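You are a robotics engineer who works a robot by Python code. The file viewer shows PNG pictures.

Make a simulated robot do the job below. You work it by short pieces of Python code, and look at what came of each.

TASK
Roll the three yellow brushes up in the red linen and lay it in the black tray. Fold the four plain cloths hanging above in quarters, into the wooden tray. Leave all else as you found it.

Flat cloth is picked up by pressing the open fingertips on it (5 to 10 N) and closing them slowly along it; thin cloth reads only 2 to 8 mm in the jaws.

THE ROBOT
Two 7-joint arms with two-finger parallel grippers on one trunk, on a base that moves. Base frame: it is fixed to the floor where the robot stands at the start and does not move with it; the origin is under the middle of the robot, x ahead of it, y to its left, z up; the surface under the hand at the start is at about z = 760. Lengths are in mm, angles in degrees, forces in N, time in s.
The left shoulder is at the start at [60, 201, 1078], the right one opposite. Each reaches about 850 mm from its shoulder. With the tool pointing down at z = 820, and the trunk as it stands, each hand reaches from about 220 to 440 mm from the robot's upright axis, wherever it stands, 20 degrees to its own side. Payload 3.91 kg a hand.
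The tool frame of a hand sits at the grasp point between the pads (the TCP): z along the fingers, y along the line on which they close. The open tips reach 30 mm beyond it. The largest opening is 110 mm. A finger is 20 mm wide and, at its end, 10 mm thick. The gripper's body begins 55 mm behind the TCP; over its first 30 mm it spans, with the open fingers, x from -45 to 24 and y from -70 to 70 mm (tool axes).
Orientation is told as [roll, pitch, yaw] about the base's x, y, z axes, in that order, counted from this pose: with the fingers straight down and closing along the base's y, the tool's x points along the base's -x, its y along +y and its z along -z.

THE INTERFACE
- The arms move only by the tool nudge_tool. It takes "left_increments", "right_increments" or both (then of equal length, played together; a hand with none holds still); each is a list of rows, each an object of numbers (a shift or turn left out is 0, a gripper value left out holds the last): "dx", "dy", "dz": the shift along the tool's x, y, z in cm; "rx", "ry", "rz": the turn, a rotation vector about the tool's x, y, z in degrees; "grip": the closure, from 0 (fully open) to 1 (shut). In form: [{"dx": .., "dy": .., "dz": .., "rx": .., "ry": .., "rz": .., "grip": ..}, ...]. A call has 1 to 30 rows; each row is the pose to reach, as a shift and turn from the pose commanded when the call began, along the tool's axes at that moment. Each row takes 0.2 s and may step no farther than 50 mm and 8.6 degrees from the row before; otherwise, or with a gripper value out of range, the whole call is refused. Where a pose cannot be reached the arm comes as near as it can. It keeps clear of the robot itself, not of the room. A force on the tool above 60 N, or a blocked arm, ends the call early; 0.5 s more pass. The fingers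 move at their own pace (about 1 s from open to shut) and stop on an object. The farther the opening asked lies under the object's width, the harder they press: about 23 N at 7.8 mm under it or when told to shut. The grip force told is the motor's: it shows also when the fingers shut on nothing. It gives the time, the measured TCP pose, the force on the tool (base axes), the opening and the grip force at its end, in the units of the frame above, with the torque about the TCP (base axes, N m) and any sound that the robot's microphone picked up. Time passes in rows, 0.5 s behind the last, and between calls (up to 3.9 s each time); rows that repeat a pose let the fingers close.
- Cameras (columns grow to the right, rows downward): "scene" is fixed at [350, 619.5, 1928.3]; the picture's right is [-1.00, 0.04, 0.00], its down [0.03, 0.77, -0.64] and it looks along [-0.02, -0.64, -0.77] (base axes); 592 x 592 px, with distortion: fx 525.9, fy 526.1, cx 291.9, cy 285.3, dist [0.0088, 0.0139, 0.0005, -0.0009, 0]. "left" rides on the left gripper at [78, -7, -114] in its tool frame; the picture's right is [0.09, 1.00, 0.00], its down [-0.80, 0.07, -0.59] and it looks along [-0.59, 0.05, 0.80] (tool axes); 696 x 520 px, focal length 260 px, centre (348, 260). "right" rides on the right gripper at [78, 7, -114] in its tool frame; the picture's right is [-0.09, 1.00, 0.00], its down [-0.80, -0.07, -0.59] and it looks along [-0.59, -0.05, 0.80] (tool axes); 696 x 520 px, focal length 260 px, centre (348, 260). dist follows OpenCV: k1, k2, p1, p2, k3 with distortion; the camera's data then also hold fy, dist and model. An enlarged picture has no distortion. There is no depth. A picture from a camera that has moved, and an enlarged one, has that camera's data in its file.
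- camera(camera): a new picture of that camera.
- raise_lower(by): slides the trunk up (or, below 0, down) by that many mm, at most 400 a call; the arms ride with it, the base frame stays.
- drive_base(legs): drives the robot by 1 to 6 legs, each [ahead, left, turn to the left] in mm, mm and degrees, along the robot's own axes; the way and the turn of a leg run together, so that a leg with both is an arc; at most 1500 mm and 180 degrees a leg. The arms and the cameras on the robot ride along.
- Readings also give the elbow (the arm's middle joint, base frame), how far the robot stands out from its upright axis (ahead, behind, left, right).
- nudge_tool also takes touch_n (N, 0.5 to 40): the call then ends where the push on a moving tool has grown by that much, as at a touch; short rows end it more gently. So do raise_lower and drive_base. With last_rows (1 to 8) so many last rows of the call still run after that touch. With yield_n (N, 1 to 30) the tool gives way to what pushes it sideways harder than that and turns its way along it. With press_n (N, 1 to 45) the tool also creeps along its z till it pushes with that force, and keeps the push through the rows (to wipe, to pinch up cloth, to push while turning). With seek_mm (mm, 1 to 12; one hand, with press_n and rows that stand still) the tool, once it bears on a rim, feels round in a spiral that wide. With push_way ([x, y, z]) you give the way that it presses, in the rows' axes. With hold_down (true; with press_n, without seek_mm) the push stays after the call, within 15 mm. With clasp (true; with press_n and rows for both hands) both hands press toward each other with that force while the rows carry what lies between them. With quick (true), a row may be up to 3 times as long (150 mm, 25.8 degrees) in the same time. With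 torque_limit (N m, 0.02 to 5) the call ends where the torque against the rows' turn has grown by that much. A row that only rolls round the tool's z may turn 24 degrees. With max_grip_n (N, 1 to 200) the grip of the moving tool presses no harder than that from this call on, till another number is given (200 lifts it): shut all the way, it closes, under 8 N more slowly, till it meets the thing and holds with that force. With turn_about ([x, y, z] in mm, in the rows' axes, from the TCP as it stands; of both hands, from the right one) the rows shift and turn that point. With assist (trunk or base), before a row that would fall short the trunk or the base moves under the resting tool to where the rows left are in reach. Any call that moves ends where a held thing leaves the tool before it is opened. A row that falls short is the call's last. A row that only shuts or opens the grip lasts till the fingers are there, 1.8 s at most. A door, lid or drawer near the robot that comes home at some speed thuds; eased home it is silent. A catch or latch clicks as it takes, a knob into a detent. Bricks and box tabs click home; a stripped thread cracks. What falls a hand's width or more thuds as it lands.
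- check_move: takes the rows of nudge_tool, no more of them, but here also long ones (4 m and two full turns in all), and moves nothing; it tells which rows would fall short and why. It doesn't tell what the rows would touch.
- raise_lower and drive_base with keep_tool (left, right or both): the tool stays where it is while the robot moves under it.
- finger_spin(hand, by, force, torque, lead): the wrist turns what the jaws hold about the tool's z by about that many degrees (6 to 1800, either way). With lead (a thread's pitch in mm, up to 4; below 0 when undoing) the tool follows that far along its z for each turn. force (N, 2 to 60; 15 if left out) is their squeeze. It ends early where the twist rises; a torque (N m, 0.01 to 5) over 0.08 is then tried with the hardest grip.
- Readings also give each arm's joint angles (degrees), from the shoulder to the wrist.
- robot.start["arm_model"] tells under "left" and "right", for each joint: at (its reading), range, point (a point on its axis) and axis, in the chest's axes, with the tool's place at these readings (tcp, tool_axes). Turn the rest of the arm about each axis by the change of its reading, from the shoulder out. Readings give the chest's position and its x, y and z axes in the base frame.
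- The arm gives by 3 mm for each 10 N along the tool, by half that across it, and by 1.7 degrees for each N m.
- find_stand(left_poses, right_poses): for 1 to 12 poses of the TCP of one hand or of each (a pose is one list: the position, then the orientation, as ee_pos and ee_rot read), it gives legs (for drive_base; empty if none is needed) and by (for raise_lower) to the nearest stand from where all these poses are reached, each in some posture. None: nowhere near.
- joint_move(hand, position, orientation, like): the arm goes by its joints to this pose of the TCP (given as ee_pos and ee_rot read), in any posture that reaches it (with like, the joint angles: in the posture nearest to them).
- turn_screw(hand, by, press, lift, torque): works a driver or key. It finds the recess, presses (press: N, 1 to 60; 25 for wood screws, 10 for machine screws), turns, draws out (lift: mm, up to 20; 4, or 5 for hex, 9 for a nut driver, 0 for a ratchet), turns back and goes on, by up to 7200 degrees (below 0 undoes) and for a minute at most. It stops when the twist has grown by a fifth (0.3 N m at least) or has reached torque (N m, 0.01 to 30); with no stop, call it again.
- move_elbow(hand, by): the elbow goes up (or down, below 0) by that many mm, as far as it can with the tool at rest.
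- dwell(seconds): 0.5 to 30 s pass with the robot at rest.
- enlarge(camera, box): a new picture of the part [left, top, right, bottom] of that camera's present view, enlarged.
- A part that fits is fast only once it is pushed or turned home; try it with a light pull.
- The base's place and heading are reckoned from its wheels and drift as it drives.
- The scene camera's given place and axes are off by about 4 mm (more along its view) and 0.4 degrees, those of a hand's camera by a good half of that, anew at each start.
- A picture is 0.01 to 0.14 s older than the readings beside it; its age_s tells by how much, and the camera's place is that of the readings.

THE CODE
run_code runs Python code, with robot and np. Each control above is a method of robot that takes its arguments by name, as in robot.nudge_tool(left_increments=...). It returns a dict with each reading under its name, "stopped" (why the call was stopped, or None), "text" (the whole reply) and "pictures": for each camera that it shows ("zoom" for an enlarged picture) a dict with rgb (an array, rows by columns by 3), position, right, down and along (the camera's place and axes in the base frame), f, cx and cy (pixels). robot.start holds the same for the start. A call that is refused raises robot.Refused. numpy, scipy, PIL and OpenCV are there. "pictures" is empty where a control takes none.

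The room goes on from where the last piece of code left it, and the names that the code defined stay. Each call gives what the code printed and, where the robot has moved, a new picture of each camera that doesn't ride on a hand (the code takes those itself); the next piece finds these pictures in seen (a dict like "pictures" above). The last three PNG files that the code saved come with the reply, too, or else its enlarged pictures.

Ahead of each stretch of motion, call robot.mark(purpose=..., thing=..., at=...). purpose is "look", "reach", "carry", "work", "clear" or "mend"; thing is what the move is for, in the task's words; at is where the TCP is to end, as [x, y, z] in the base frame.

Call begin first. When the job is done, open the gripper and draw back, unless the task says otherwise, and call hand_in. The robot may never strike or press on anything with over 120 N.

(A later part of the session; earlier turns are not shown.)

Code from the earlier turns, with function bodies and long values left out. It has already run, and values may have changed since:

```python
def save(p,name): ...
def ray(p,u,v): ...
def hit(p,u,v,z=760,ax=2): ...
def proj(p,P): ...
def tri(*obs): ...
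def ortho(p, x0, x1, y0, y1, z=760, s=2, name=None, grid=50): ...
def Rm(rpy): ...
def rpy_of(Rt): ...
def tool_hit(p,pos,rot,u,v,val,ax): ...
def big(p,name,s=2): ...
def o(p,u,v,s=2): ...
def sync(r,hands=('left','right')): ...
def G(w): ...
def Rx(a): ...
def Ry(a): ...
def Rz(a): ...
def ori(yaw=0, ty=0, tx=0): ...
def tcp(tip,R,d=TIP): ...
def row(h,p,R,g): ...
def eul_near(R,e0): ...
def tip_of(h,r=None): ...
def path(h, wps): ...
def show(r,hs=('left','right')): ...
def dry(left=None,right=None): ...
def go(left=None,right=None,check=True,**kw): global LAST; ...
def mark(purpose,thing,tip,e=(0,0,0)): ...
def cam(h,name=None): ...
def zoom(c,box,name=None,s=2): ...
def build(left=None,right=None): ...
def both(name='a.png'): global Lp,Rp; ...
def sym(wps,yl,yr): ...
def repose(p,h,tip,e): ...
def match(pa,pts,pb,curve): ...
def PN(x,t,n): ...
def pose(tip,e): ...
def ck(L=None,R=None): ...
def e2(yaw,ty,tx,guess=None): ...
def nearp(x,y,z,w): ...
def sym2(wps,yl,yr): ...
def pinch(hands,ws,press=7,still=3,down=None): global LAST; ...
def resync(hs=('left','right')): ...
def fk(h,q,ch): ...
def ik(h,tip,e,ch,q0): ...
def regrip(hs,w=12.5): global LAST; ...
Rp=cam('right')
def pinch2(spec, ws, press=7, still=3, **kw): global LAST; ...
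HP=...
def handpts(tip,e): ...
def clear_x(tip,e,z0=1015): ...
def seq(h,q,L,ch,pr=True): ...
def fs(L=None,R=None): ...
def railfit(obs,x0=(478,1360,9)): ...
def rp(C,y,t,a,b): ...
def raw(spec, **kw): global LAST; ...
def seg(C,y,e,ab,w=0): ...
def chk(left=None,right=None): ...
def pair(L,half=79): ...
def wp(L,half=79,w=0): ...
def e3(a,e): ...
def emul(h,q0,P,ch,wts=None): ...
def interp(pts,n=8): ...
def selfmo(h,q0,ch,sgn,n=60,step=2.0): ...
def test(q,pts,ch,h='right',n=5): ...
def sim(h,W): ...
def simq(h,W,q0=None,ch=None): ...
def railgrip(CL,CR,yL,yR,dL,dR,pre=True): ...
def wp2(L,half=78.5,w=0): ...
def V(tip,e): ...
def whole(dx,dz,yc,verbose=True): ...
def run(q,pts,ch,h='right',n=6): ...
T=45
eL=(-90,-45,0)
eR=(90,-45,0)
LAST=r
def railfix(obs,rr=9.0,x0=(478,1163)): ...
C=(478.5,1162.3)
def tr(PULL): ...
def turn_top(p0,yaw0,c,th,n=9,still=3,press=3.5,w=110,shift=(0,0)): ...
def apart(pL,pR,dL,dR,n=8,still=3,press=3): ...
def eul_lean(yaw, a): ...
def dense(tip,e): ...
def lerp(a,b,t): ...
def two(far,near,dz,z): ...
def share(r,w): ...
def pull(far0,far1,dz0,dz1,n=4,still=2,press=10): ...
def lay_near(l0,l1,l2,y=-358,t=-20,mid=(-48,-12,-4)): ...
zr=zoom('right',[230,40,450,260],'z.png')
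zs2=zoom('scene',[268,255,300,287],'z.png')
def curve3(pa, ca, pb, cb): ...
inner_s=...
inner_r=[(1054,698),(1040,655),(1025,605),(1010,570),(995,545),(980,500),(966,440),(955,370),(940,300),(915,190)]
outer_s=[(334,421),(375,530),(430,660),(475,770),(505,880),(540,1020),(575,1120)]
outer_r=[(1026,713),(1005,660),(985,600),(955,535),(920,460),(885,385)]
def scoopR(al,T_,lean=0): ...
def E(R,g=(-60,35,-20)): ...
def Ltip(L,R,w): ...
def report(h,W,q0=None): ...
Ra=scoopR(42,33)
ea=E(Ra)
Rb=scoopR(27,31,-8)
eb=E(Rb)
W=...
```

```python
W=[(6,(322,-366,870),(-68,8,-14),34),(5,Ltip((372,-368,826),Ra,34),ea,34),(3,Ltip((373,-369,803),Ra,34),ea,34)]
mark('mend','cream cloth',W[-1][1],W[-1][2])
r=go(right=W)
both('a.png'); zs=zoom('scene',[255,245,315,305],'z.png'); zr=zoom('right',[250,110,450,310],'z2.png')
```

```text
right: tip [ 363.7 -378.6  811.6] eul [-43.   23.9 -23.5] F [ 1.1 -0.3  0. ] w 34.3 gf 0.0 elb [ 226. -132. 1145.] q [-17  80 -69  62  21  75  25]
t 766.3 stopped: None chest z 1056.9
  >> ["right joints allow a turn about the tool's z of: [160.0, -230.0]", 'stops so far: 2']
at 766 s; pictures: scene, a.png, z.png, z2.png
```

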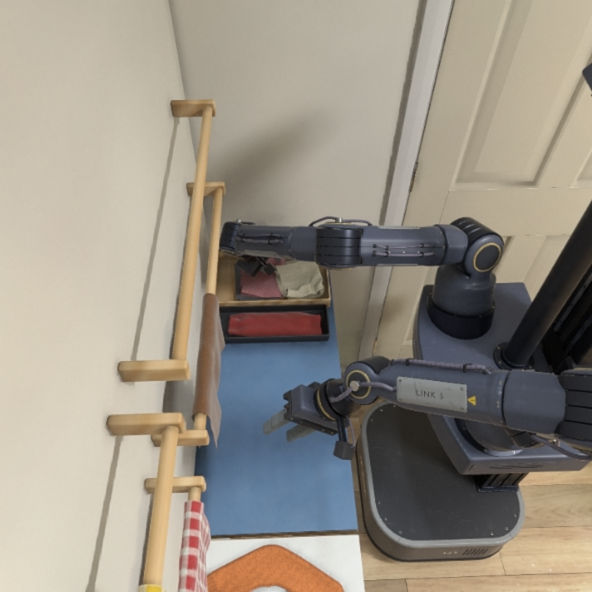

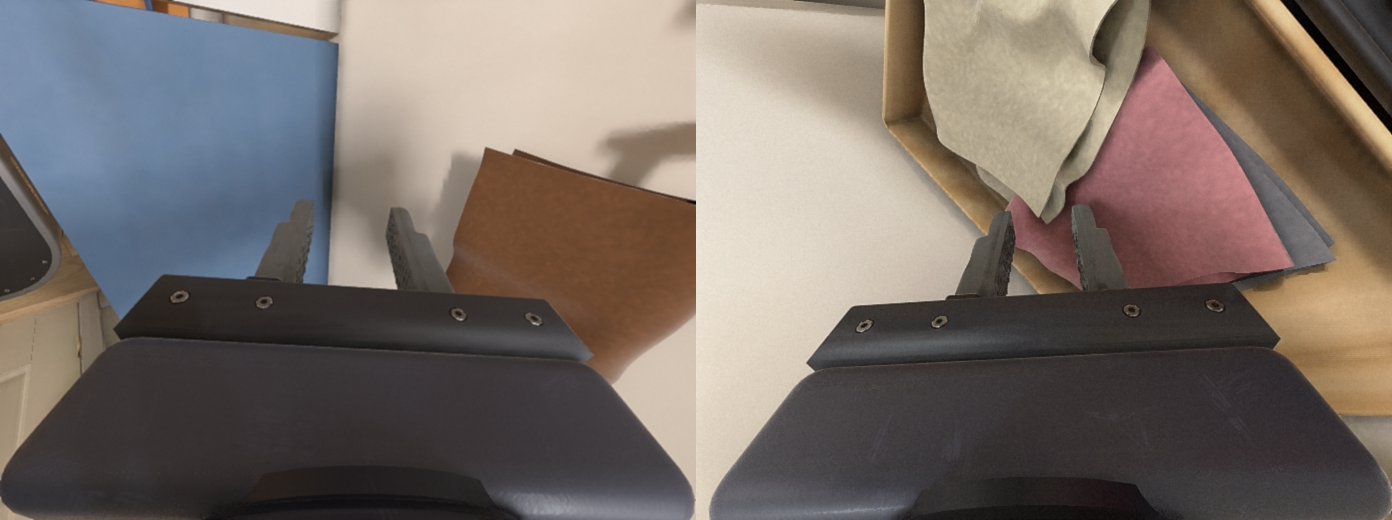

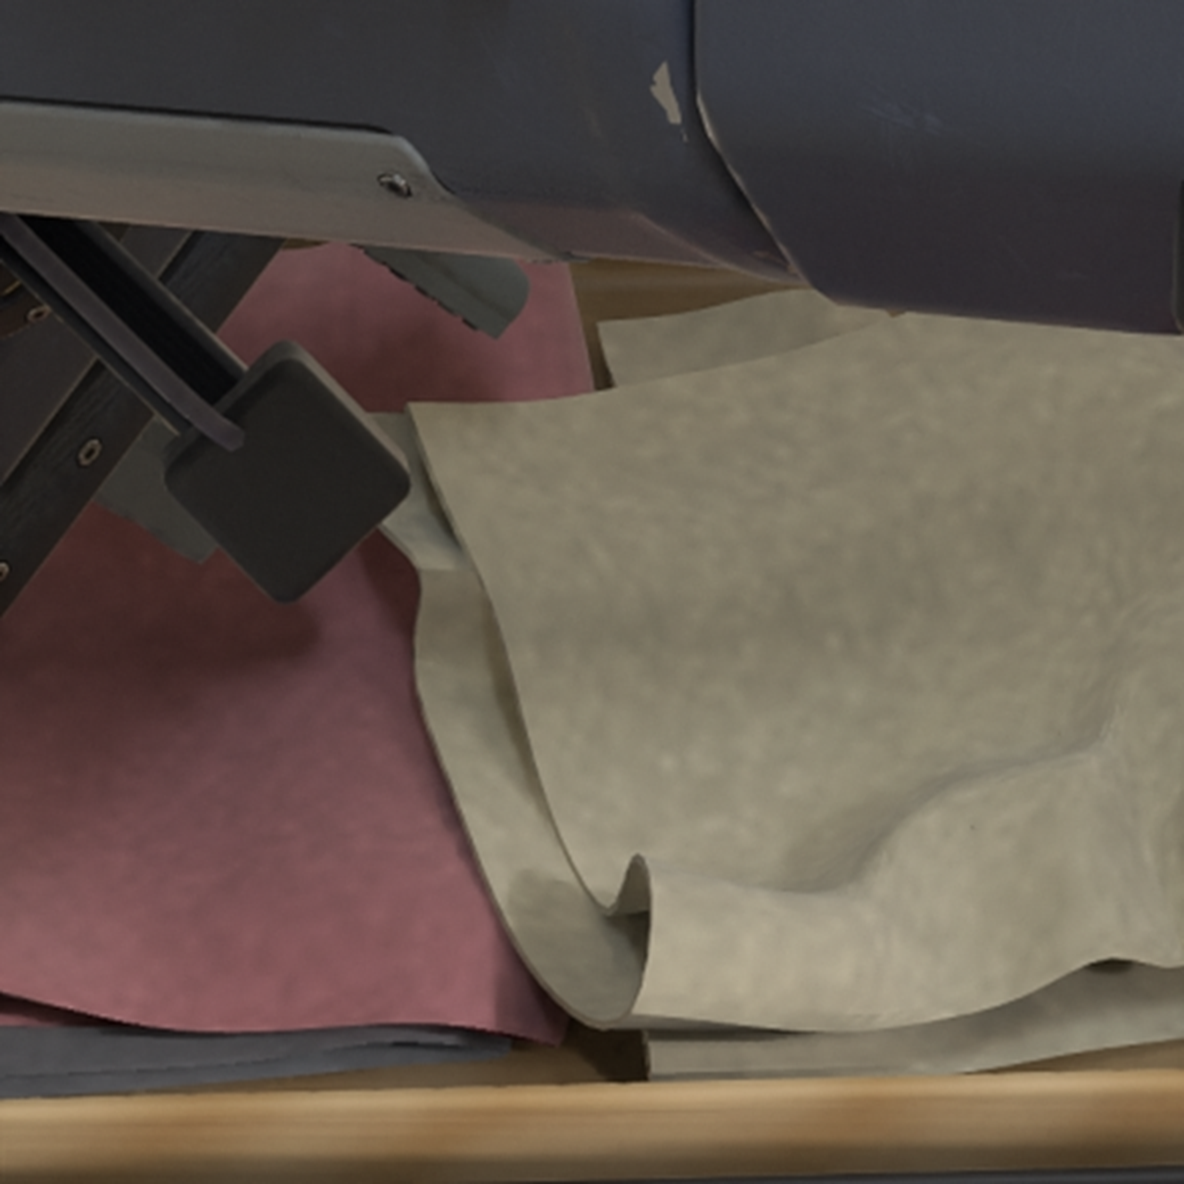

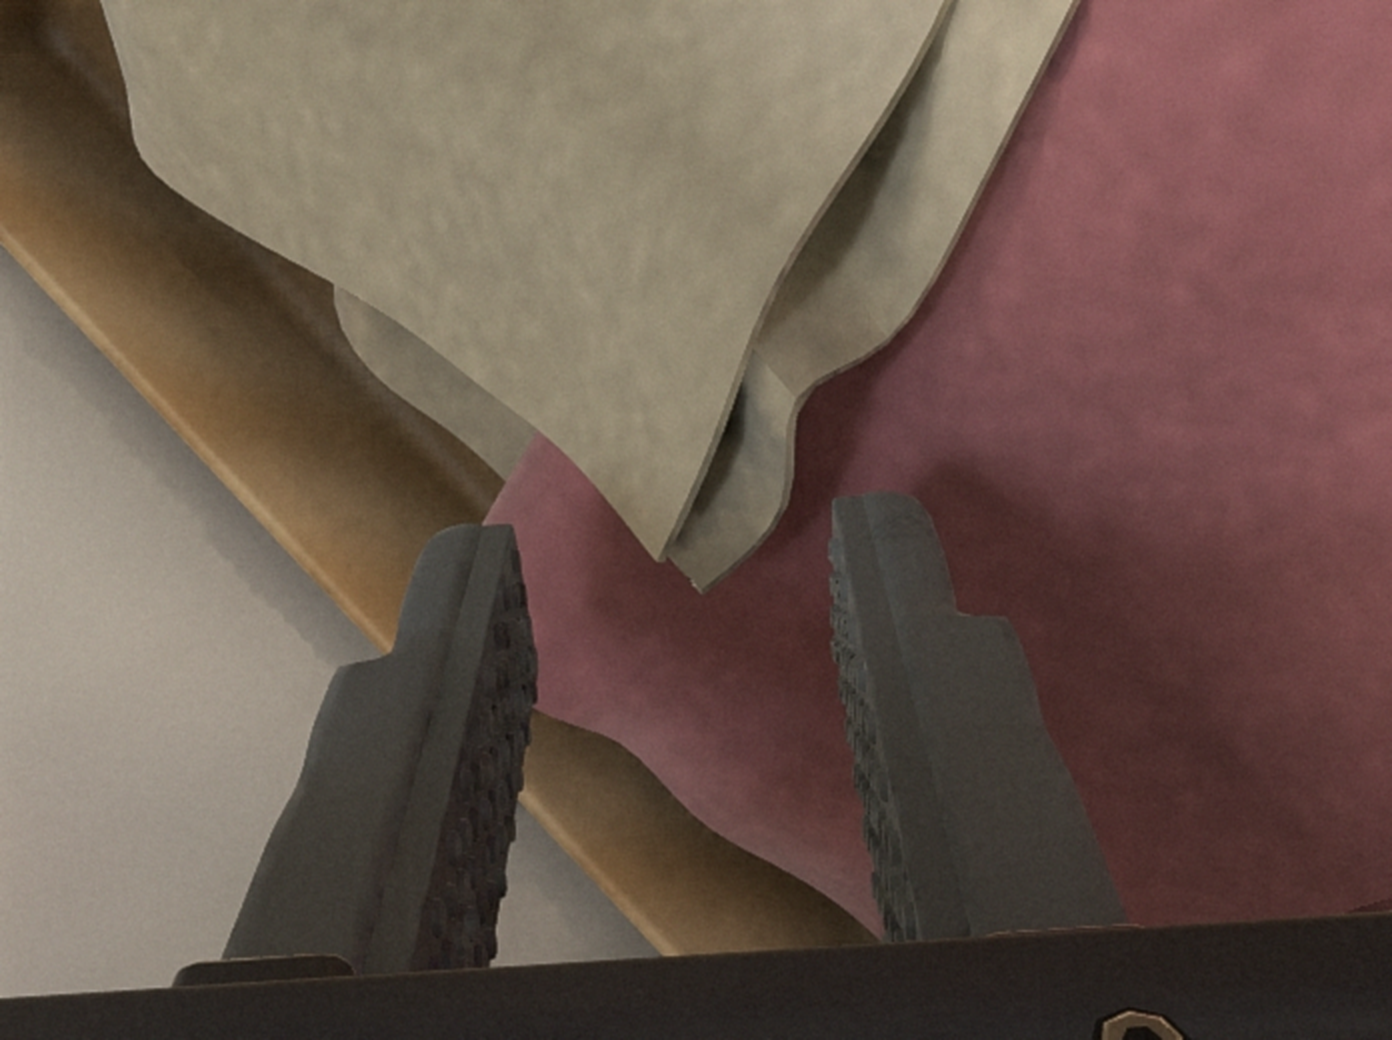

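```python
print('outer',tri(o(zr,660,560),o(zs,408,403)))
print('inner',tri(o(zr,703,592),o(zs2,261,437)))
print('low',tri(o(zr,782,515),o(zs2,266,580)))
print('kink',tri(o(zr,803,397),o(zs2,350,680)))
print('land',tri(o(zr,890,340),o(zs2,343,830)))
print('pink edge'); curve3(zr,[(540,437),(510,480),(487,520)],zs,[(597,390),(590,345),(580,300),(570,265)]);
print('cream edge'); curve3(zr,[(600,490),(540,432),(440,355),(340,285)],zs,[(408,403),(500,402),(580,394),(700,371),(800,345),(900,315)]);
print('lower finger', tri(o(zr,836,499),o(zs,205,562)))
print(Ltip((0,0,0),Ra,34), tip_of('right'))
```

```text
outer (array([ 358.4, -394.3,  796.6]), [1.5, 1.5])
inner (array([ 365.2, -397.9,  790.8]), [1.5, 1.5])
low (array([ 366.1, -357.8,  816.1]), [1.5, 1.5])
kink (array([ 359. , -346.7,  814.8]), [1.7, 1.7])
land (array([ 359.9, -346.1,  795.8]), [1.0, 1.0])
pink edge
(540, 437) [ 330.8 -408.5  782.8] [1.3, 1.3] [597. 390.]
(510, 480) [ 331.7 -414.1  786.2] [0.0, 0.0] [592. 355.]
(487, 520) [ 332.9 -421.4  788.6] [0.0, 0.0] [582. 308.]
cream edge
(600, 490) [ 320.6 -501.2  683.5] [0.0, 0.0] [651. 380.]
(540, 432) [ 317.7 -447.9  741.7] [1.3, 1.3] [677. 375.]
(440, 355) [ 321.8 -388.   807.3] [1.5, 1.5] [661. 378.]
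(340, 285) [ 321.1 -364.5  834.1] [1.3, 1.3] [671. 377.]
lower finger (array([ 379.7, -264.8,  920.4]), [6.8, 6.8])
[-10.6  -9.5   9.3] [ 362.4 -378.5  812.3]
at 766 s; pictures: none, as the robot has not moved
```

```python
R_=ori(-89.8,-16.2,-2.9); c0=tcp((272.7,-353,889.5),R_)+R_@np.array([78,7,-114.]); print(c0,zr['position'])
def cross(P0,u,v):
    d0=np.array(P0)-c0; d0/=np.linalg.norm(d0); o1,d1=ray(zr,u/2,v/2)
    A=np.zeros((3,3));b=np.zeros(3)
    for oo,d in((c0,d0),(o1,d1)):
        M=np.eye(3)-np.outer(d,d);A+=M;b+=M@oo
    P=np.linalg.solve(A,b); return P.round(1), np.linalg.norm(np.cross(P-o1,d1)).round(1)
print('outer',cross((357.9,-381.3,809),660,560))
print('inner',cross((365.8,-380.8,806.1),703,592))
print('low',cross((365.4,-373.9,799.3),782,515))
print('kink',cross((358.9,-361,803.1),803,397))
print('land',cross((359.1,-353.5,788),890,340))
for u,v in [(836,499),(512,526)]:
    o1,d1=ray(zr,u/2,v/2); print(o1,d1)
```

```text
[ 239.  -268.  1025.5] [ 374.9 -265.   927.7]
outer (array([ 359.2, -382.6,  806.7]), np.float64(0.0))
inner (array([ 365.7, -380.8,  806.6]), np.float64(0.2))
low (array([ 366. , -373.8,  796.4]), np.float64(1.4))
kink (array([ 359. , -359.6,  799.4]), np.float64(3.0))
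land (array([ 359.9, -353.4,  785. ]), np.float64(1.2))
[ 374.9 -265.   927.7] [-0.  -0.6 -0.8]
[ 374.9 -265.   927.7] [-0.2 -0.7 -0.7]
at 766 s; pictures: none, as the robot has not moved
```

```python
L1=(340,-372,790)
W=[(4,Ltip((374,-369,790.5),Ra,42),ea,42),(7,Ltip(L1,Ra,42),ea,42)]
mark('mend','cream cloth',W[-1][1],W[-1][2])
r=go(right=W)
zr=zoom('right',[230,90,470,330],'z2.png'); zs=zoom('scene',[255,245,315,305],'z.png')
```

```text
right: tip [ 328.  -384.5  801.2] eul [-42.9  23.9 -23.6] F [ 1.4 -0.5  0.1] w 42.5 gf 0.0 elb [ 220. -121. 1158.] q [-20  79 -68  72  21  68  23]
t 768.9 stopped: None chest z 1056.9
  >> ["right joints allow a turn about the tool's z of: [170.0, -230.0]", 'stops so far: 2']
at 769 s; pictures: scene, z2.png, z.png
```

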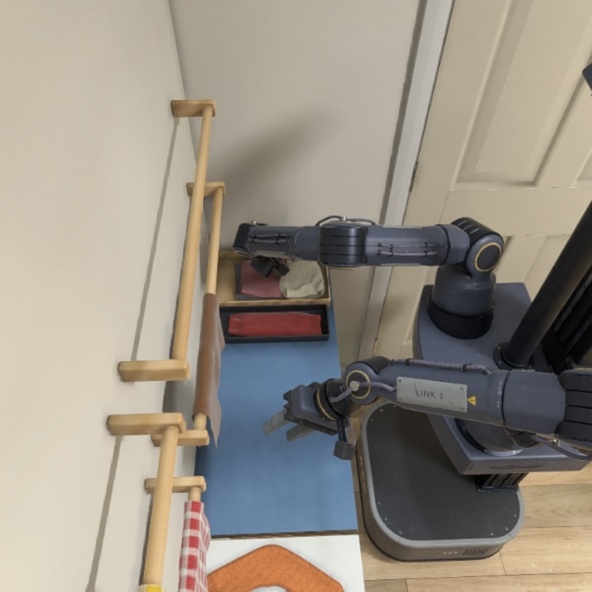

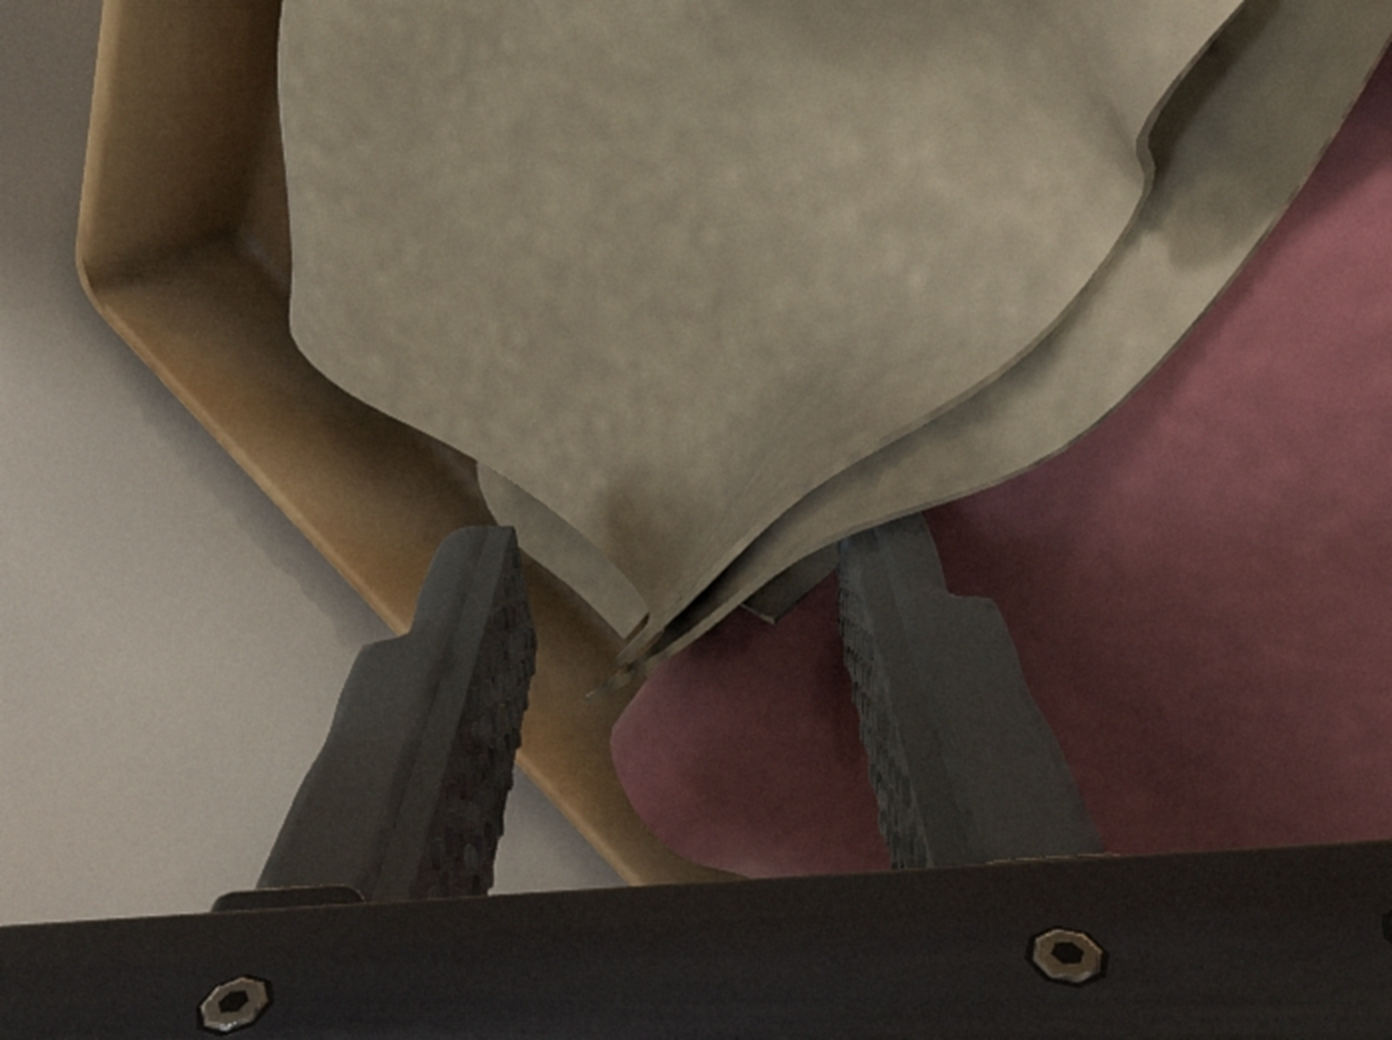

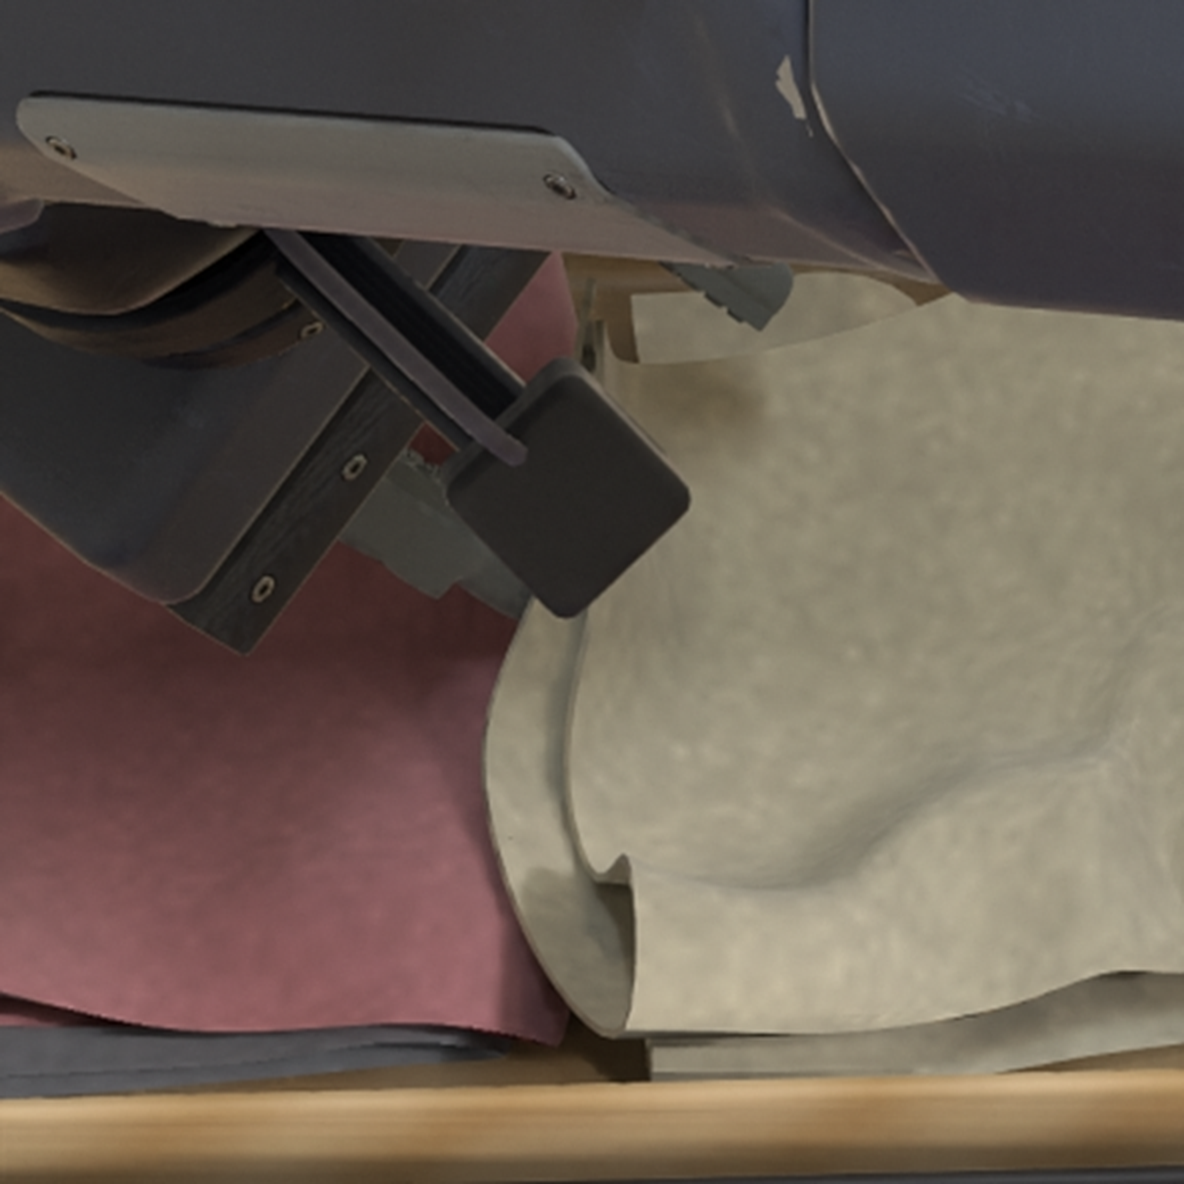

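```python
L2=(334,-379,791)
W=[(7,Ltip(L2,Ra,2),ea,0),(3,None,None,0)]
mark('mend','cream cloth',W[0][1],ea)
r=go(right=W)
zr=zoom('right',[230,60,470,300],'z2.png'); zs=zoom('scene',[255,245,335,325],'z.png')
```

```text
right: tip [ 333.7 -379.9  791. ] eul [-42.9  24.  -23.2] F [ 1.  -0.6  0.2] w 2.7 gf 23.0 elb [ 223. -123. 1150.] q [-19  80 -68  70  21  68  24]
t 771.5 stopped: None chest z 1056.9
  >> ['left_mean force: [0.06, -0.07, -0.21]', 'right_mean force: [1.0, -0.53, 0.22]', "right joints allow a turn about the tool's z of: [170.0, -230.0]", 'stops so far: 2']
at 772 s; pictures: scene, z2.png, z.png
```

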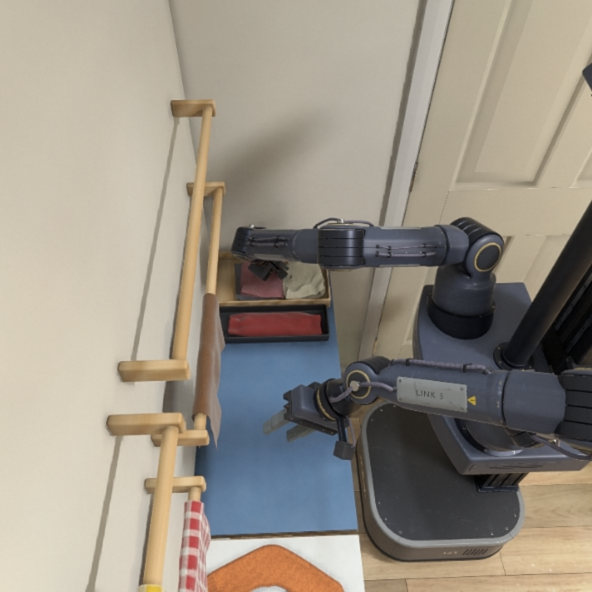

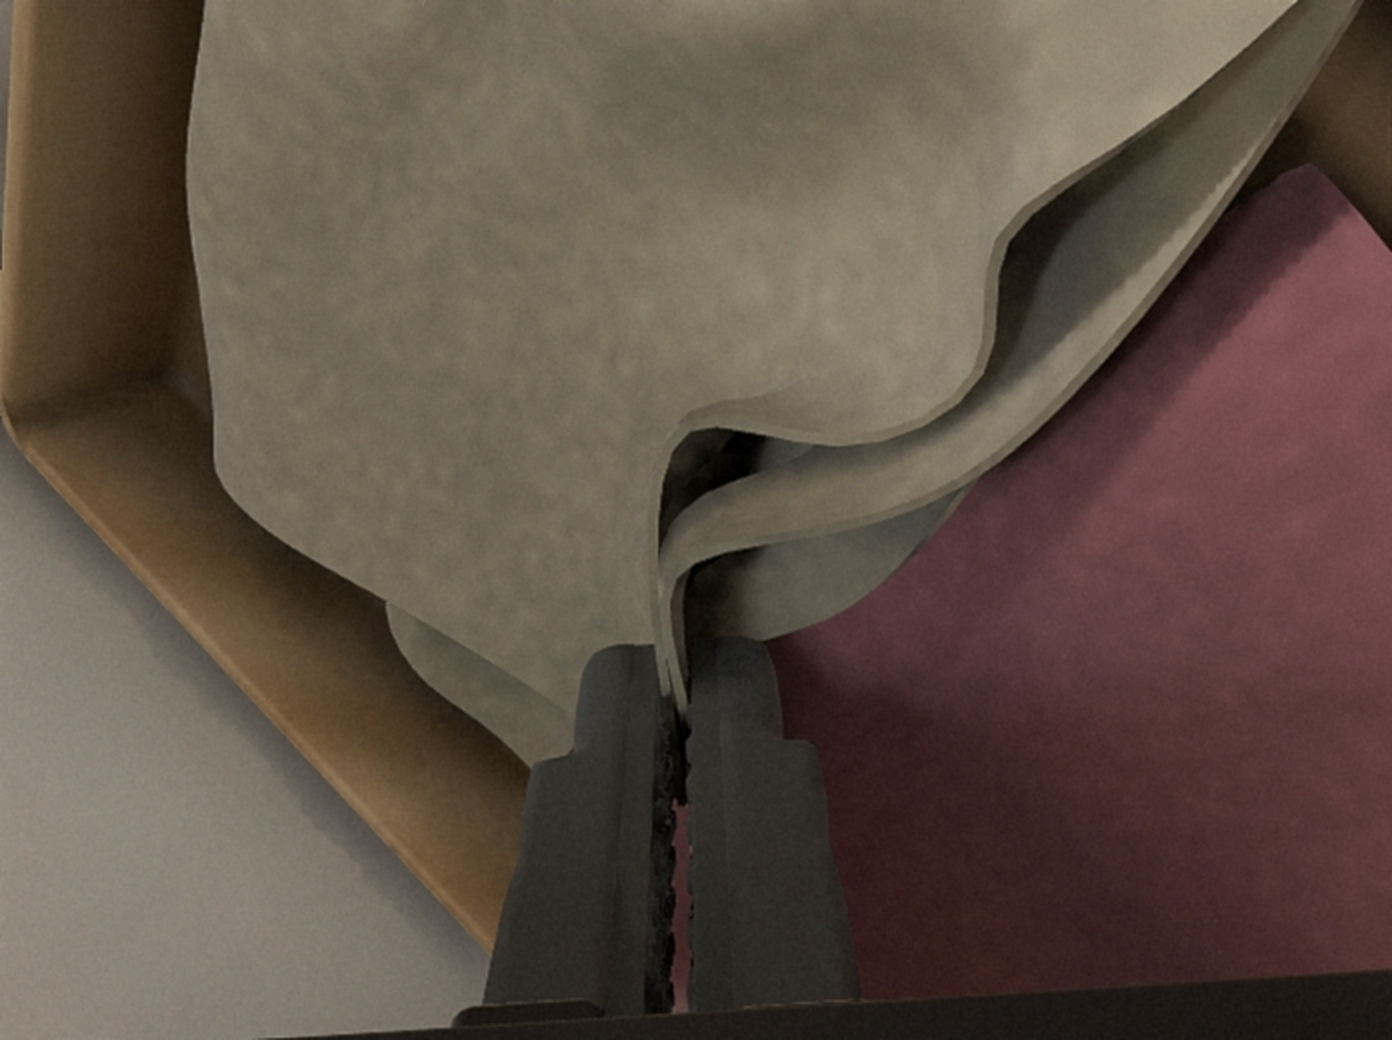

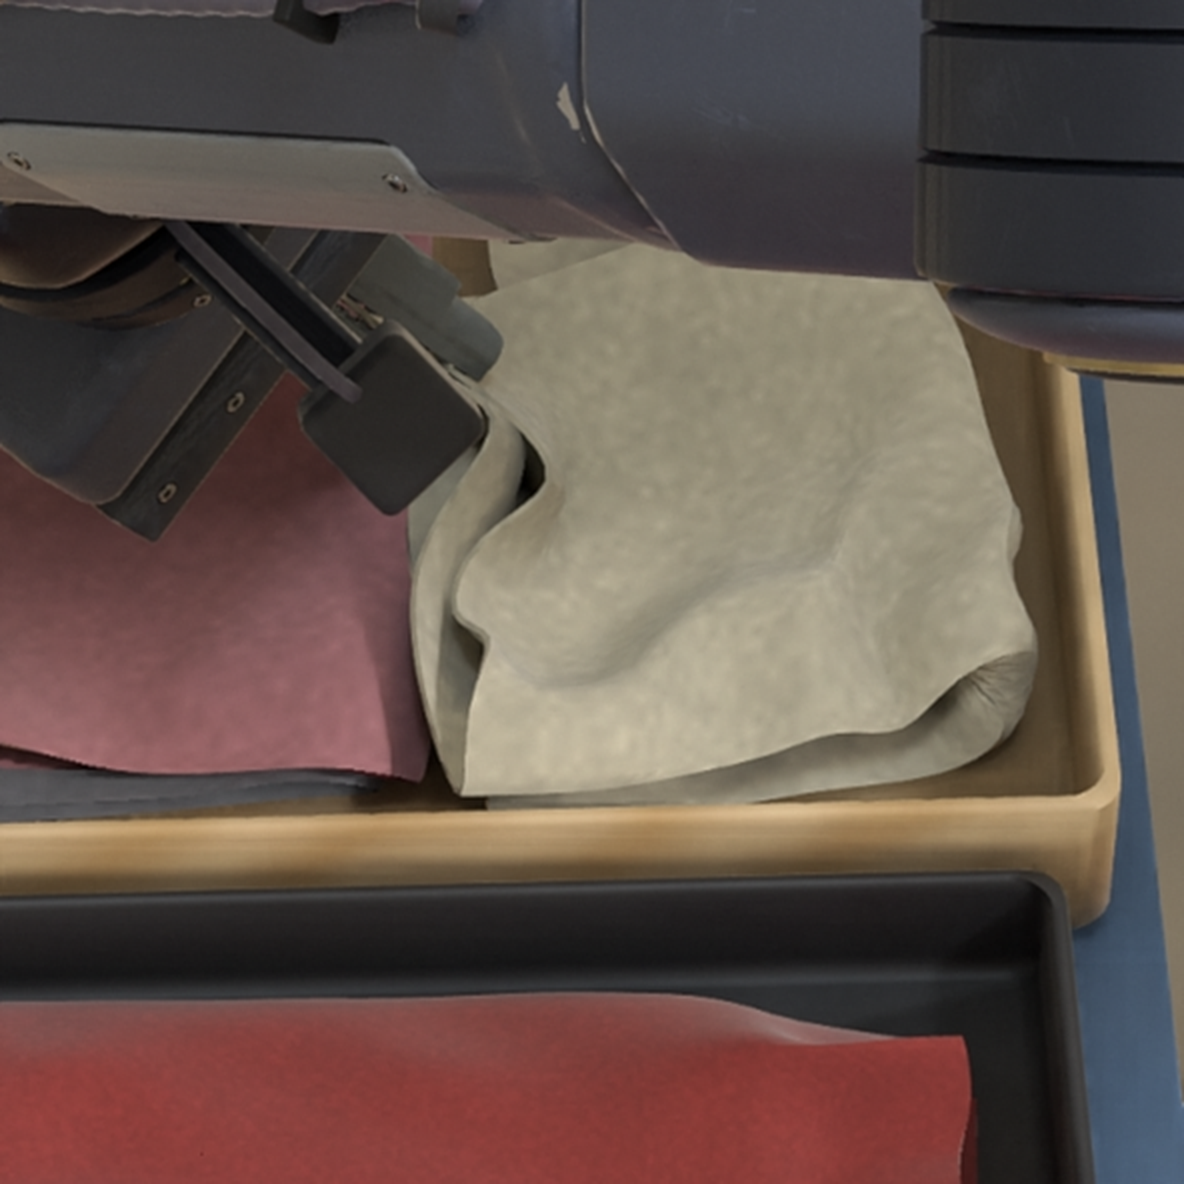

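```python
W=[(4,(327,-390,800),(ea+eb)/2,0),(5,(319,-409,797),eb,0)]
mark('mend','cream cloth',W[-1][1],eb)
r=go(right=W)
zr=zoom('right',[200,0,560,300],'z2.png'); zs=zoom('scene',[255,245,335,325],'z.png')
```

```text
right: tip [ 320.4 -409.1  796.3] eul [-59.2  27.4 -23.2] F [ 1.1 -0.5 -0.1] w 2.7 gf 23.4 elb [ 230. -133. 1135.] q [-16  82 -72  69  24  72  35]
t 773.7 stopped: None chest z 1058.1
  >> ["right joints allow a turn about the tool's z of: [150.0, -240.0]", 'stops so far: 2']
at 774 s; pictures: scene, z2.png, z.png
```

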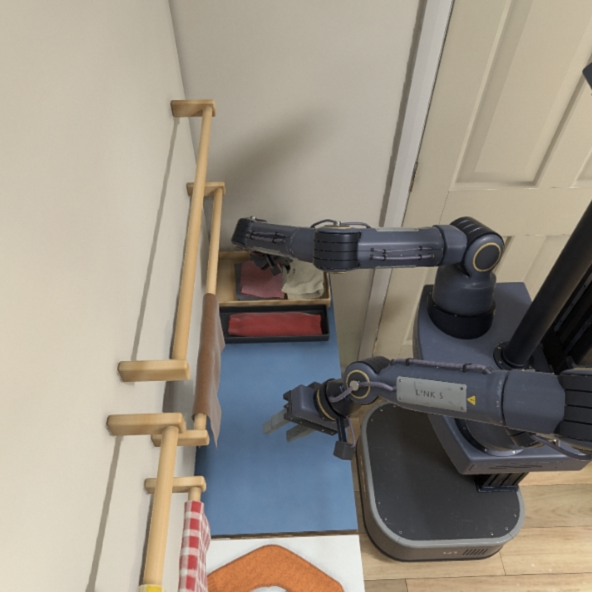

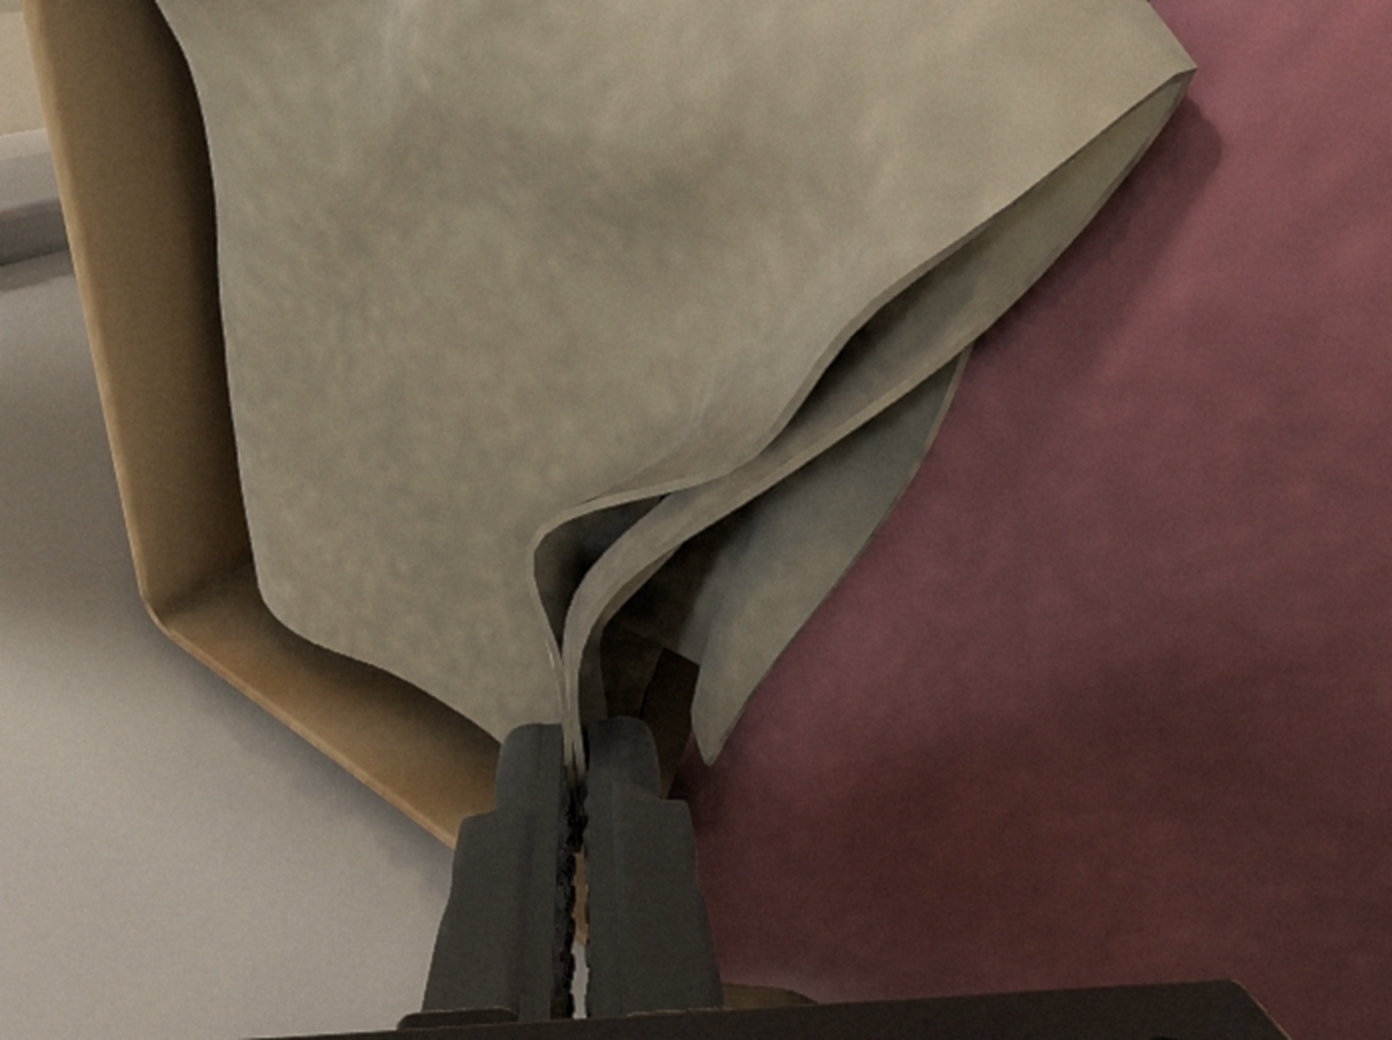

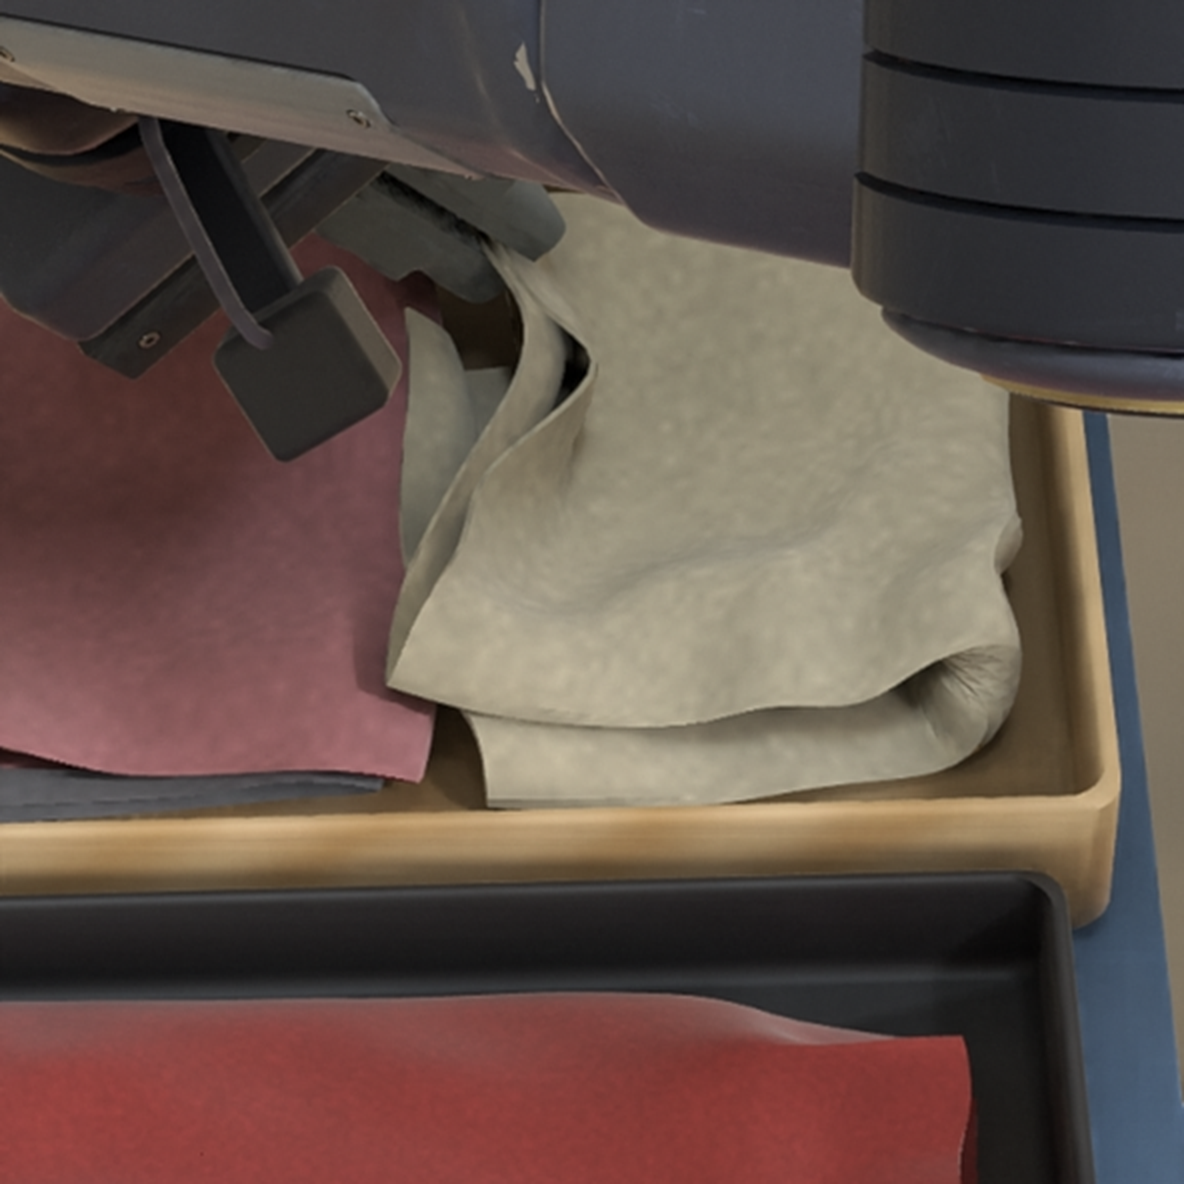

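```python
print(C,T,eL,eR)
p0=np.array((322,-405,796.)); 
Wrel=[(4,p0,eb,18),(4,p0-Rb[:,2]*40,eb,22),(6,(345,-345,885),(-42,5,-14),34)]
Wgo=[(7,(345,-230,975),(-5,-20,2),44),(9,(375,0,1085),(55,-38,12),44),(6,rp(C,55,45,-45,-8),eR,44)]
report('right',Wrel+Wgo)
```

```text
(478.5, 1162.3) 45 (-90, -45, 0) (90, -45, 0)
[ 319 -409  797  -59   27  -23    4] elb [ 231 -132 1134] wr [ 427 -326  988] q [-16  82 -73  69  24  72  35] hand ymin -447 xmax 504
[ 320 -408  796  -59   27  -23    9] elb [ 231 -132 1134] wr [ 428 -325  988] q [-16  82 -72  69  24  72  35] hand ymin -446 xmax 505
[ 321 -407  796  -59   27  -23   14] elb [ 231 -132 1134] wr [ 429 -324  988] q [-16  82 -72  68  24  72  36] hand ymin -445 xmax 506
[ 322 -405  796  -59   27  -23   18] elb [ 231 -131 1133] wr [ 430 -323  988] q [-16  82 -72  68  24  72  36] hand ymin -443 xmax 507
[ 325 -403  799  -59   27  -23   19] elb [ 231 -131 1134] wr [ 433 -320  991] q [-16  82 -73  67  24  73  36] hand ymin -441 xmax 511
[ 331 -400  808  -59   27  -23   20] elb [ 230 -130 1137] wr [ 439 -317 1000] q [-16  82 -73  66  24  75  36] hand ymin -438 xmax 516
[ 337 -396  819  -59   27  -23   21] elb [ 229 -130 1141] wr [ 445 -313 1010] q [-17  81 -73  65  24  77  37] hand ymin -434 xmax 522
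[ 340 -391  829  -59   27  -23   22] elb [ 227 -128 1146] wr [ 448 -309 1020] q [-18  80 -74  64  23  78  37] hand ymin -429 xmax 526
[ 342 -386  837  -59   26  -23   24] elb [ 223 -123 1156] wr [ 445 -304 1032] q [-19  79 -74  66  23  78  36] hand ymin -424 xmax 523
[ 343 -379  846  -56   23  -22   26] elb [ 215 -118 1173] wr [ 435 -300 1047] q [-21  77 -73  69  23  75  32] hand ymin -419 xmax 512
[ 344 -372  855  -53   19  -20   28] elb [ 204 -113 1196] wr [ 420 -296 1064] q [-24  73 -72  74  24  70  28] hand ymin -414 xmax 496
[ 344 -364  865  -50   14  -18   30] elb [ 191 -111 1222] wr [ 401 -293 1081] q [-27  69 -72  79  25  65  22] hand ymin -412 xmax 476
[ 345 -355  875  -46    9  -16   32] elb [ 175 -112 1247] wr [ 382 -291 1098] q [-29  65 -71  84  25  60  17] hand ymin -408 xmax 455
[ 345 -345  885  -42    5  -14   34] elb [ 159 -115 1269] wr [ 366 -288 1112] q [-32  60 -70  88  25  56  12] hand ymin -403 xmax 438
[ 345 -333  896  -38    1  -12   35] elb [ 141 -120 1290] wr [ 350 -285 1126] q [-34  56 -69  92  25  53   7] hand ymin -396 xmax 427
[ 345 -320  909  -33   -3  -10   37] elb [ 122 -128 1310] wr [ 334 -281 1140] q [-36  52 -68  95  25  50   2] hand ymin -387 xmax 417
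[ 345 -304  922  -28   -7   -7   38] elb [ 101 -137 1329] wr [ 318 -276 1154] q [-39  47 -67  98  25  47  -3] hand ymin -376 xmax 407
[ 345 -287  935  -23  -10   -4   40] elb [  79 -148 1346] wr [ 303 -269 1166] q [-41  42 -66 101  24  44  -7] hand ymin -362 xmax 401
[ 345 -269  949  -17  -14   -2   41] elb [  57 -158 1359] wr [ 289 -261 1177] q [-44  38 -65 104  24  41 -11] hand ymin -345 xmax 395
[ 345 -250  962  -11  -17    0   43] elb [  37 -167 1369] wr [ 276 -251 1187] q [-48  34 -65 106  23  38 -15] hand ymin -327 xmax 388
[ 345 -230  975   -5  -20    2   44] elb [  19 -174 1377] wr [ 265 -238 1196] q [-51  31 -64 108  21  36 -17] hand ymin -309 xmax 382
[ 346 -208  987    1  -23    4   44] elb [   3 -178 1382] wr [ 255 -221 1204] q [-55  29 -64 109  20  34 -19] hand ymin -286 xmax 377
[ 347 -182  999    8  -25    5   44] elb [ -10 -179 1386] wr [ 248 -200 1211] q [-59  28 -64 110  18  32 -21] hand ymin -266 xmax 376
[ 349 -153 1011   14  -27    7   44] elb [ -20 -176 1388] wr [ 242 -177 1218] q [-63  27 -63 111  17  30 -22] hand ymin -242 xmax 375
[ 352 -123 1022   21  -29    8   44] elb [ -28 -170 1389] wr [ 237 -151 1225] q [-66  28 -62 110  15  29 -23] hand ymin -215 xmax 375
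[ 356  -92 1034   28  -31    9   44] elb [ -33 -162 1389] wr [ 234 -125 1232] q [-69  29 -60 109  14  28 -24] hand ymin -192 xmax 374
[ 360  -64 1046   35  -33   10   44] elb [ -37 -152 1388] wr [ 232  -99 1239] q [-71  30 -59 108  12  27 -25] hand ymin -169 xmax 378
[ 365  -38 1058   42  -35   11   44] elb [ -40 -142 1387] wr [ 230  -76 1247] q [-73  32 -58 106  11  27 -26] hand ymin -149 xmax 382
[ 370  -16 1071   49  -36   12   44] elb [ -43 -133 1386] wr [ 230  -55 1256] q [-75  33 -57 103   9  27 -28] hand ymin -135 xmax 385
[ 375    0 1085   55  -38   12   44] elb [ -45 -126 1384] wr [ 230  -39 1266] q [-76  34 -57 100   6  28 -30] hand ymin -124 xmax 388
[ 383   13 1102   62  -39   11   44] elb [ -45 -119 1382] wr [ 234  -22 1280] q [-76  35 -56  97   4  30 -34] hand ymin -114 xmax 392
[ 395   26 1122   69  -41    9   44] elb [ -41 -108 1379] wr [ 241   -3 1297] q [-76  37 -55  91   0  34 -38] hand ymin -101 xmax 400
[ 409   37 1143   76  -42    7   44] elb [ -34  -97 1374] wr [ 250   16 1316] q [-75  40 -54  85  -3  38 -43] hand ymin -86 xmax 409
[ 423   46 1163   82  -44    4   44] elb [ -25  -87 1369] wr [ 260   34 1333] q [-73  42 -52  78  -5  43 -48] hand ymin -71 xmax 418
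[ 434   52 1179   87  -45    2   44] elb [ -15  -80 1364] wr [ 269   48 1346] q [-71  44 -51  72  -7  47 -53] hand ymin -57 xmax 425
[ 441   55 1188   90  -45    0   44] elb [  -9  -76 1360] wr [ 275   55 1355] q [-70  45 -50  69  -8  49 -56] hand ymin -50 xmax 430
at 774 s; pictures: none, as the robot has not moved
```

```python
mark('clear','cream cloth',Wrel[-1][1],Wrel[-1][2])
r=go(right=Wrel)
both('a.png'); zs=zoom('scene',[235,235,335,335],'z.png'); ortho(Rp,200,480,-470,-260,z=788,s=4,name='o.png',grid=20)
```

```text
right: tip [ 345.8 -344.9  884.3] eul [-41.8   5.  -14.1] F [ 1.2 -0.4 -0.3] w 33.7 gf 0.1 elb [ 157. -116. 1270.] q [-32  60 -70  88  25  56  12]
t 777.0 stopped: None chest z 1057.5
  >> ["right joints allow a turn about the tool's z of: [180.0, -230.0]", 'stops so far: 2']
at 777 s; pictures: scene, a.png, z.png, o.png
```

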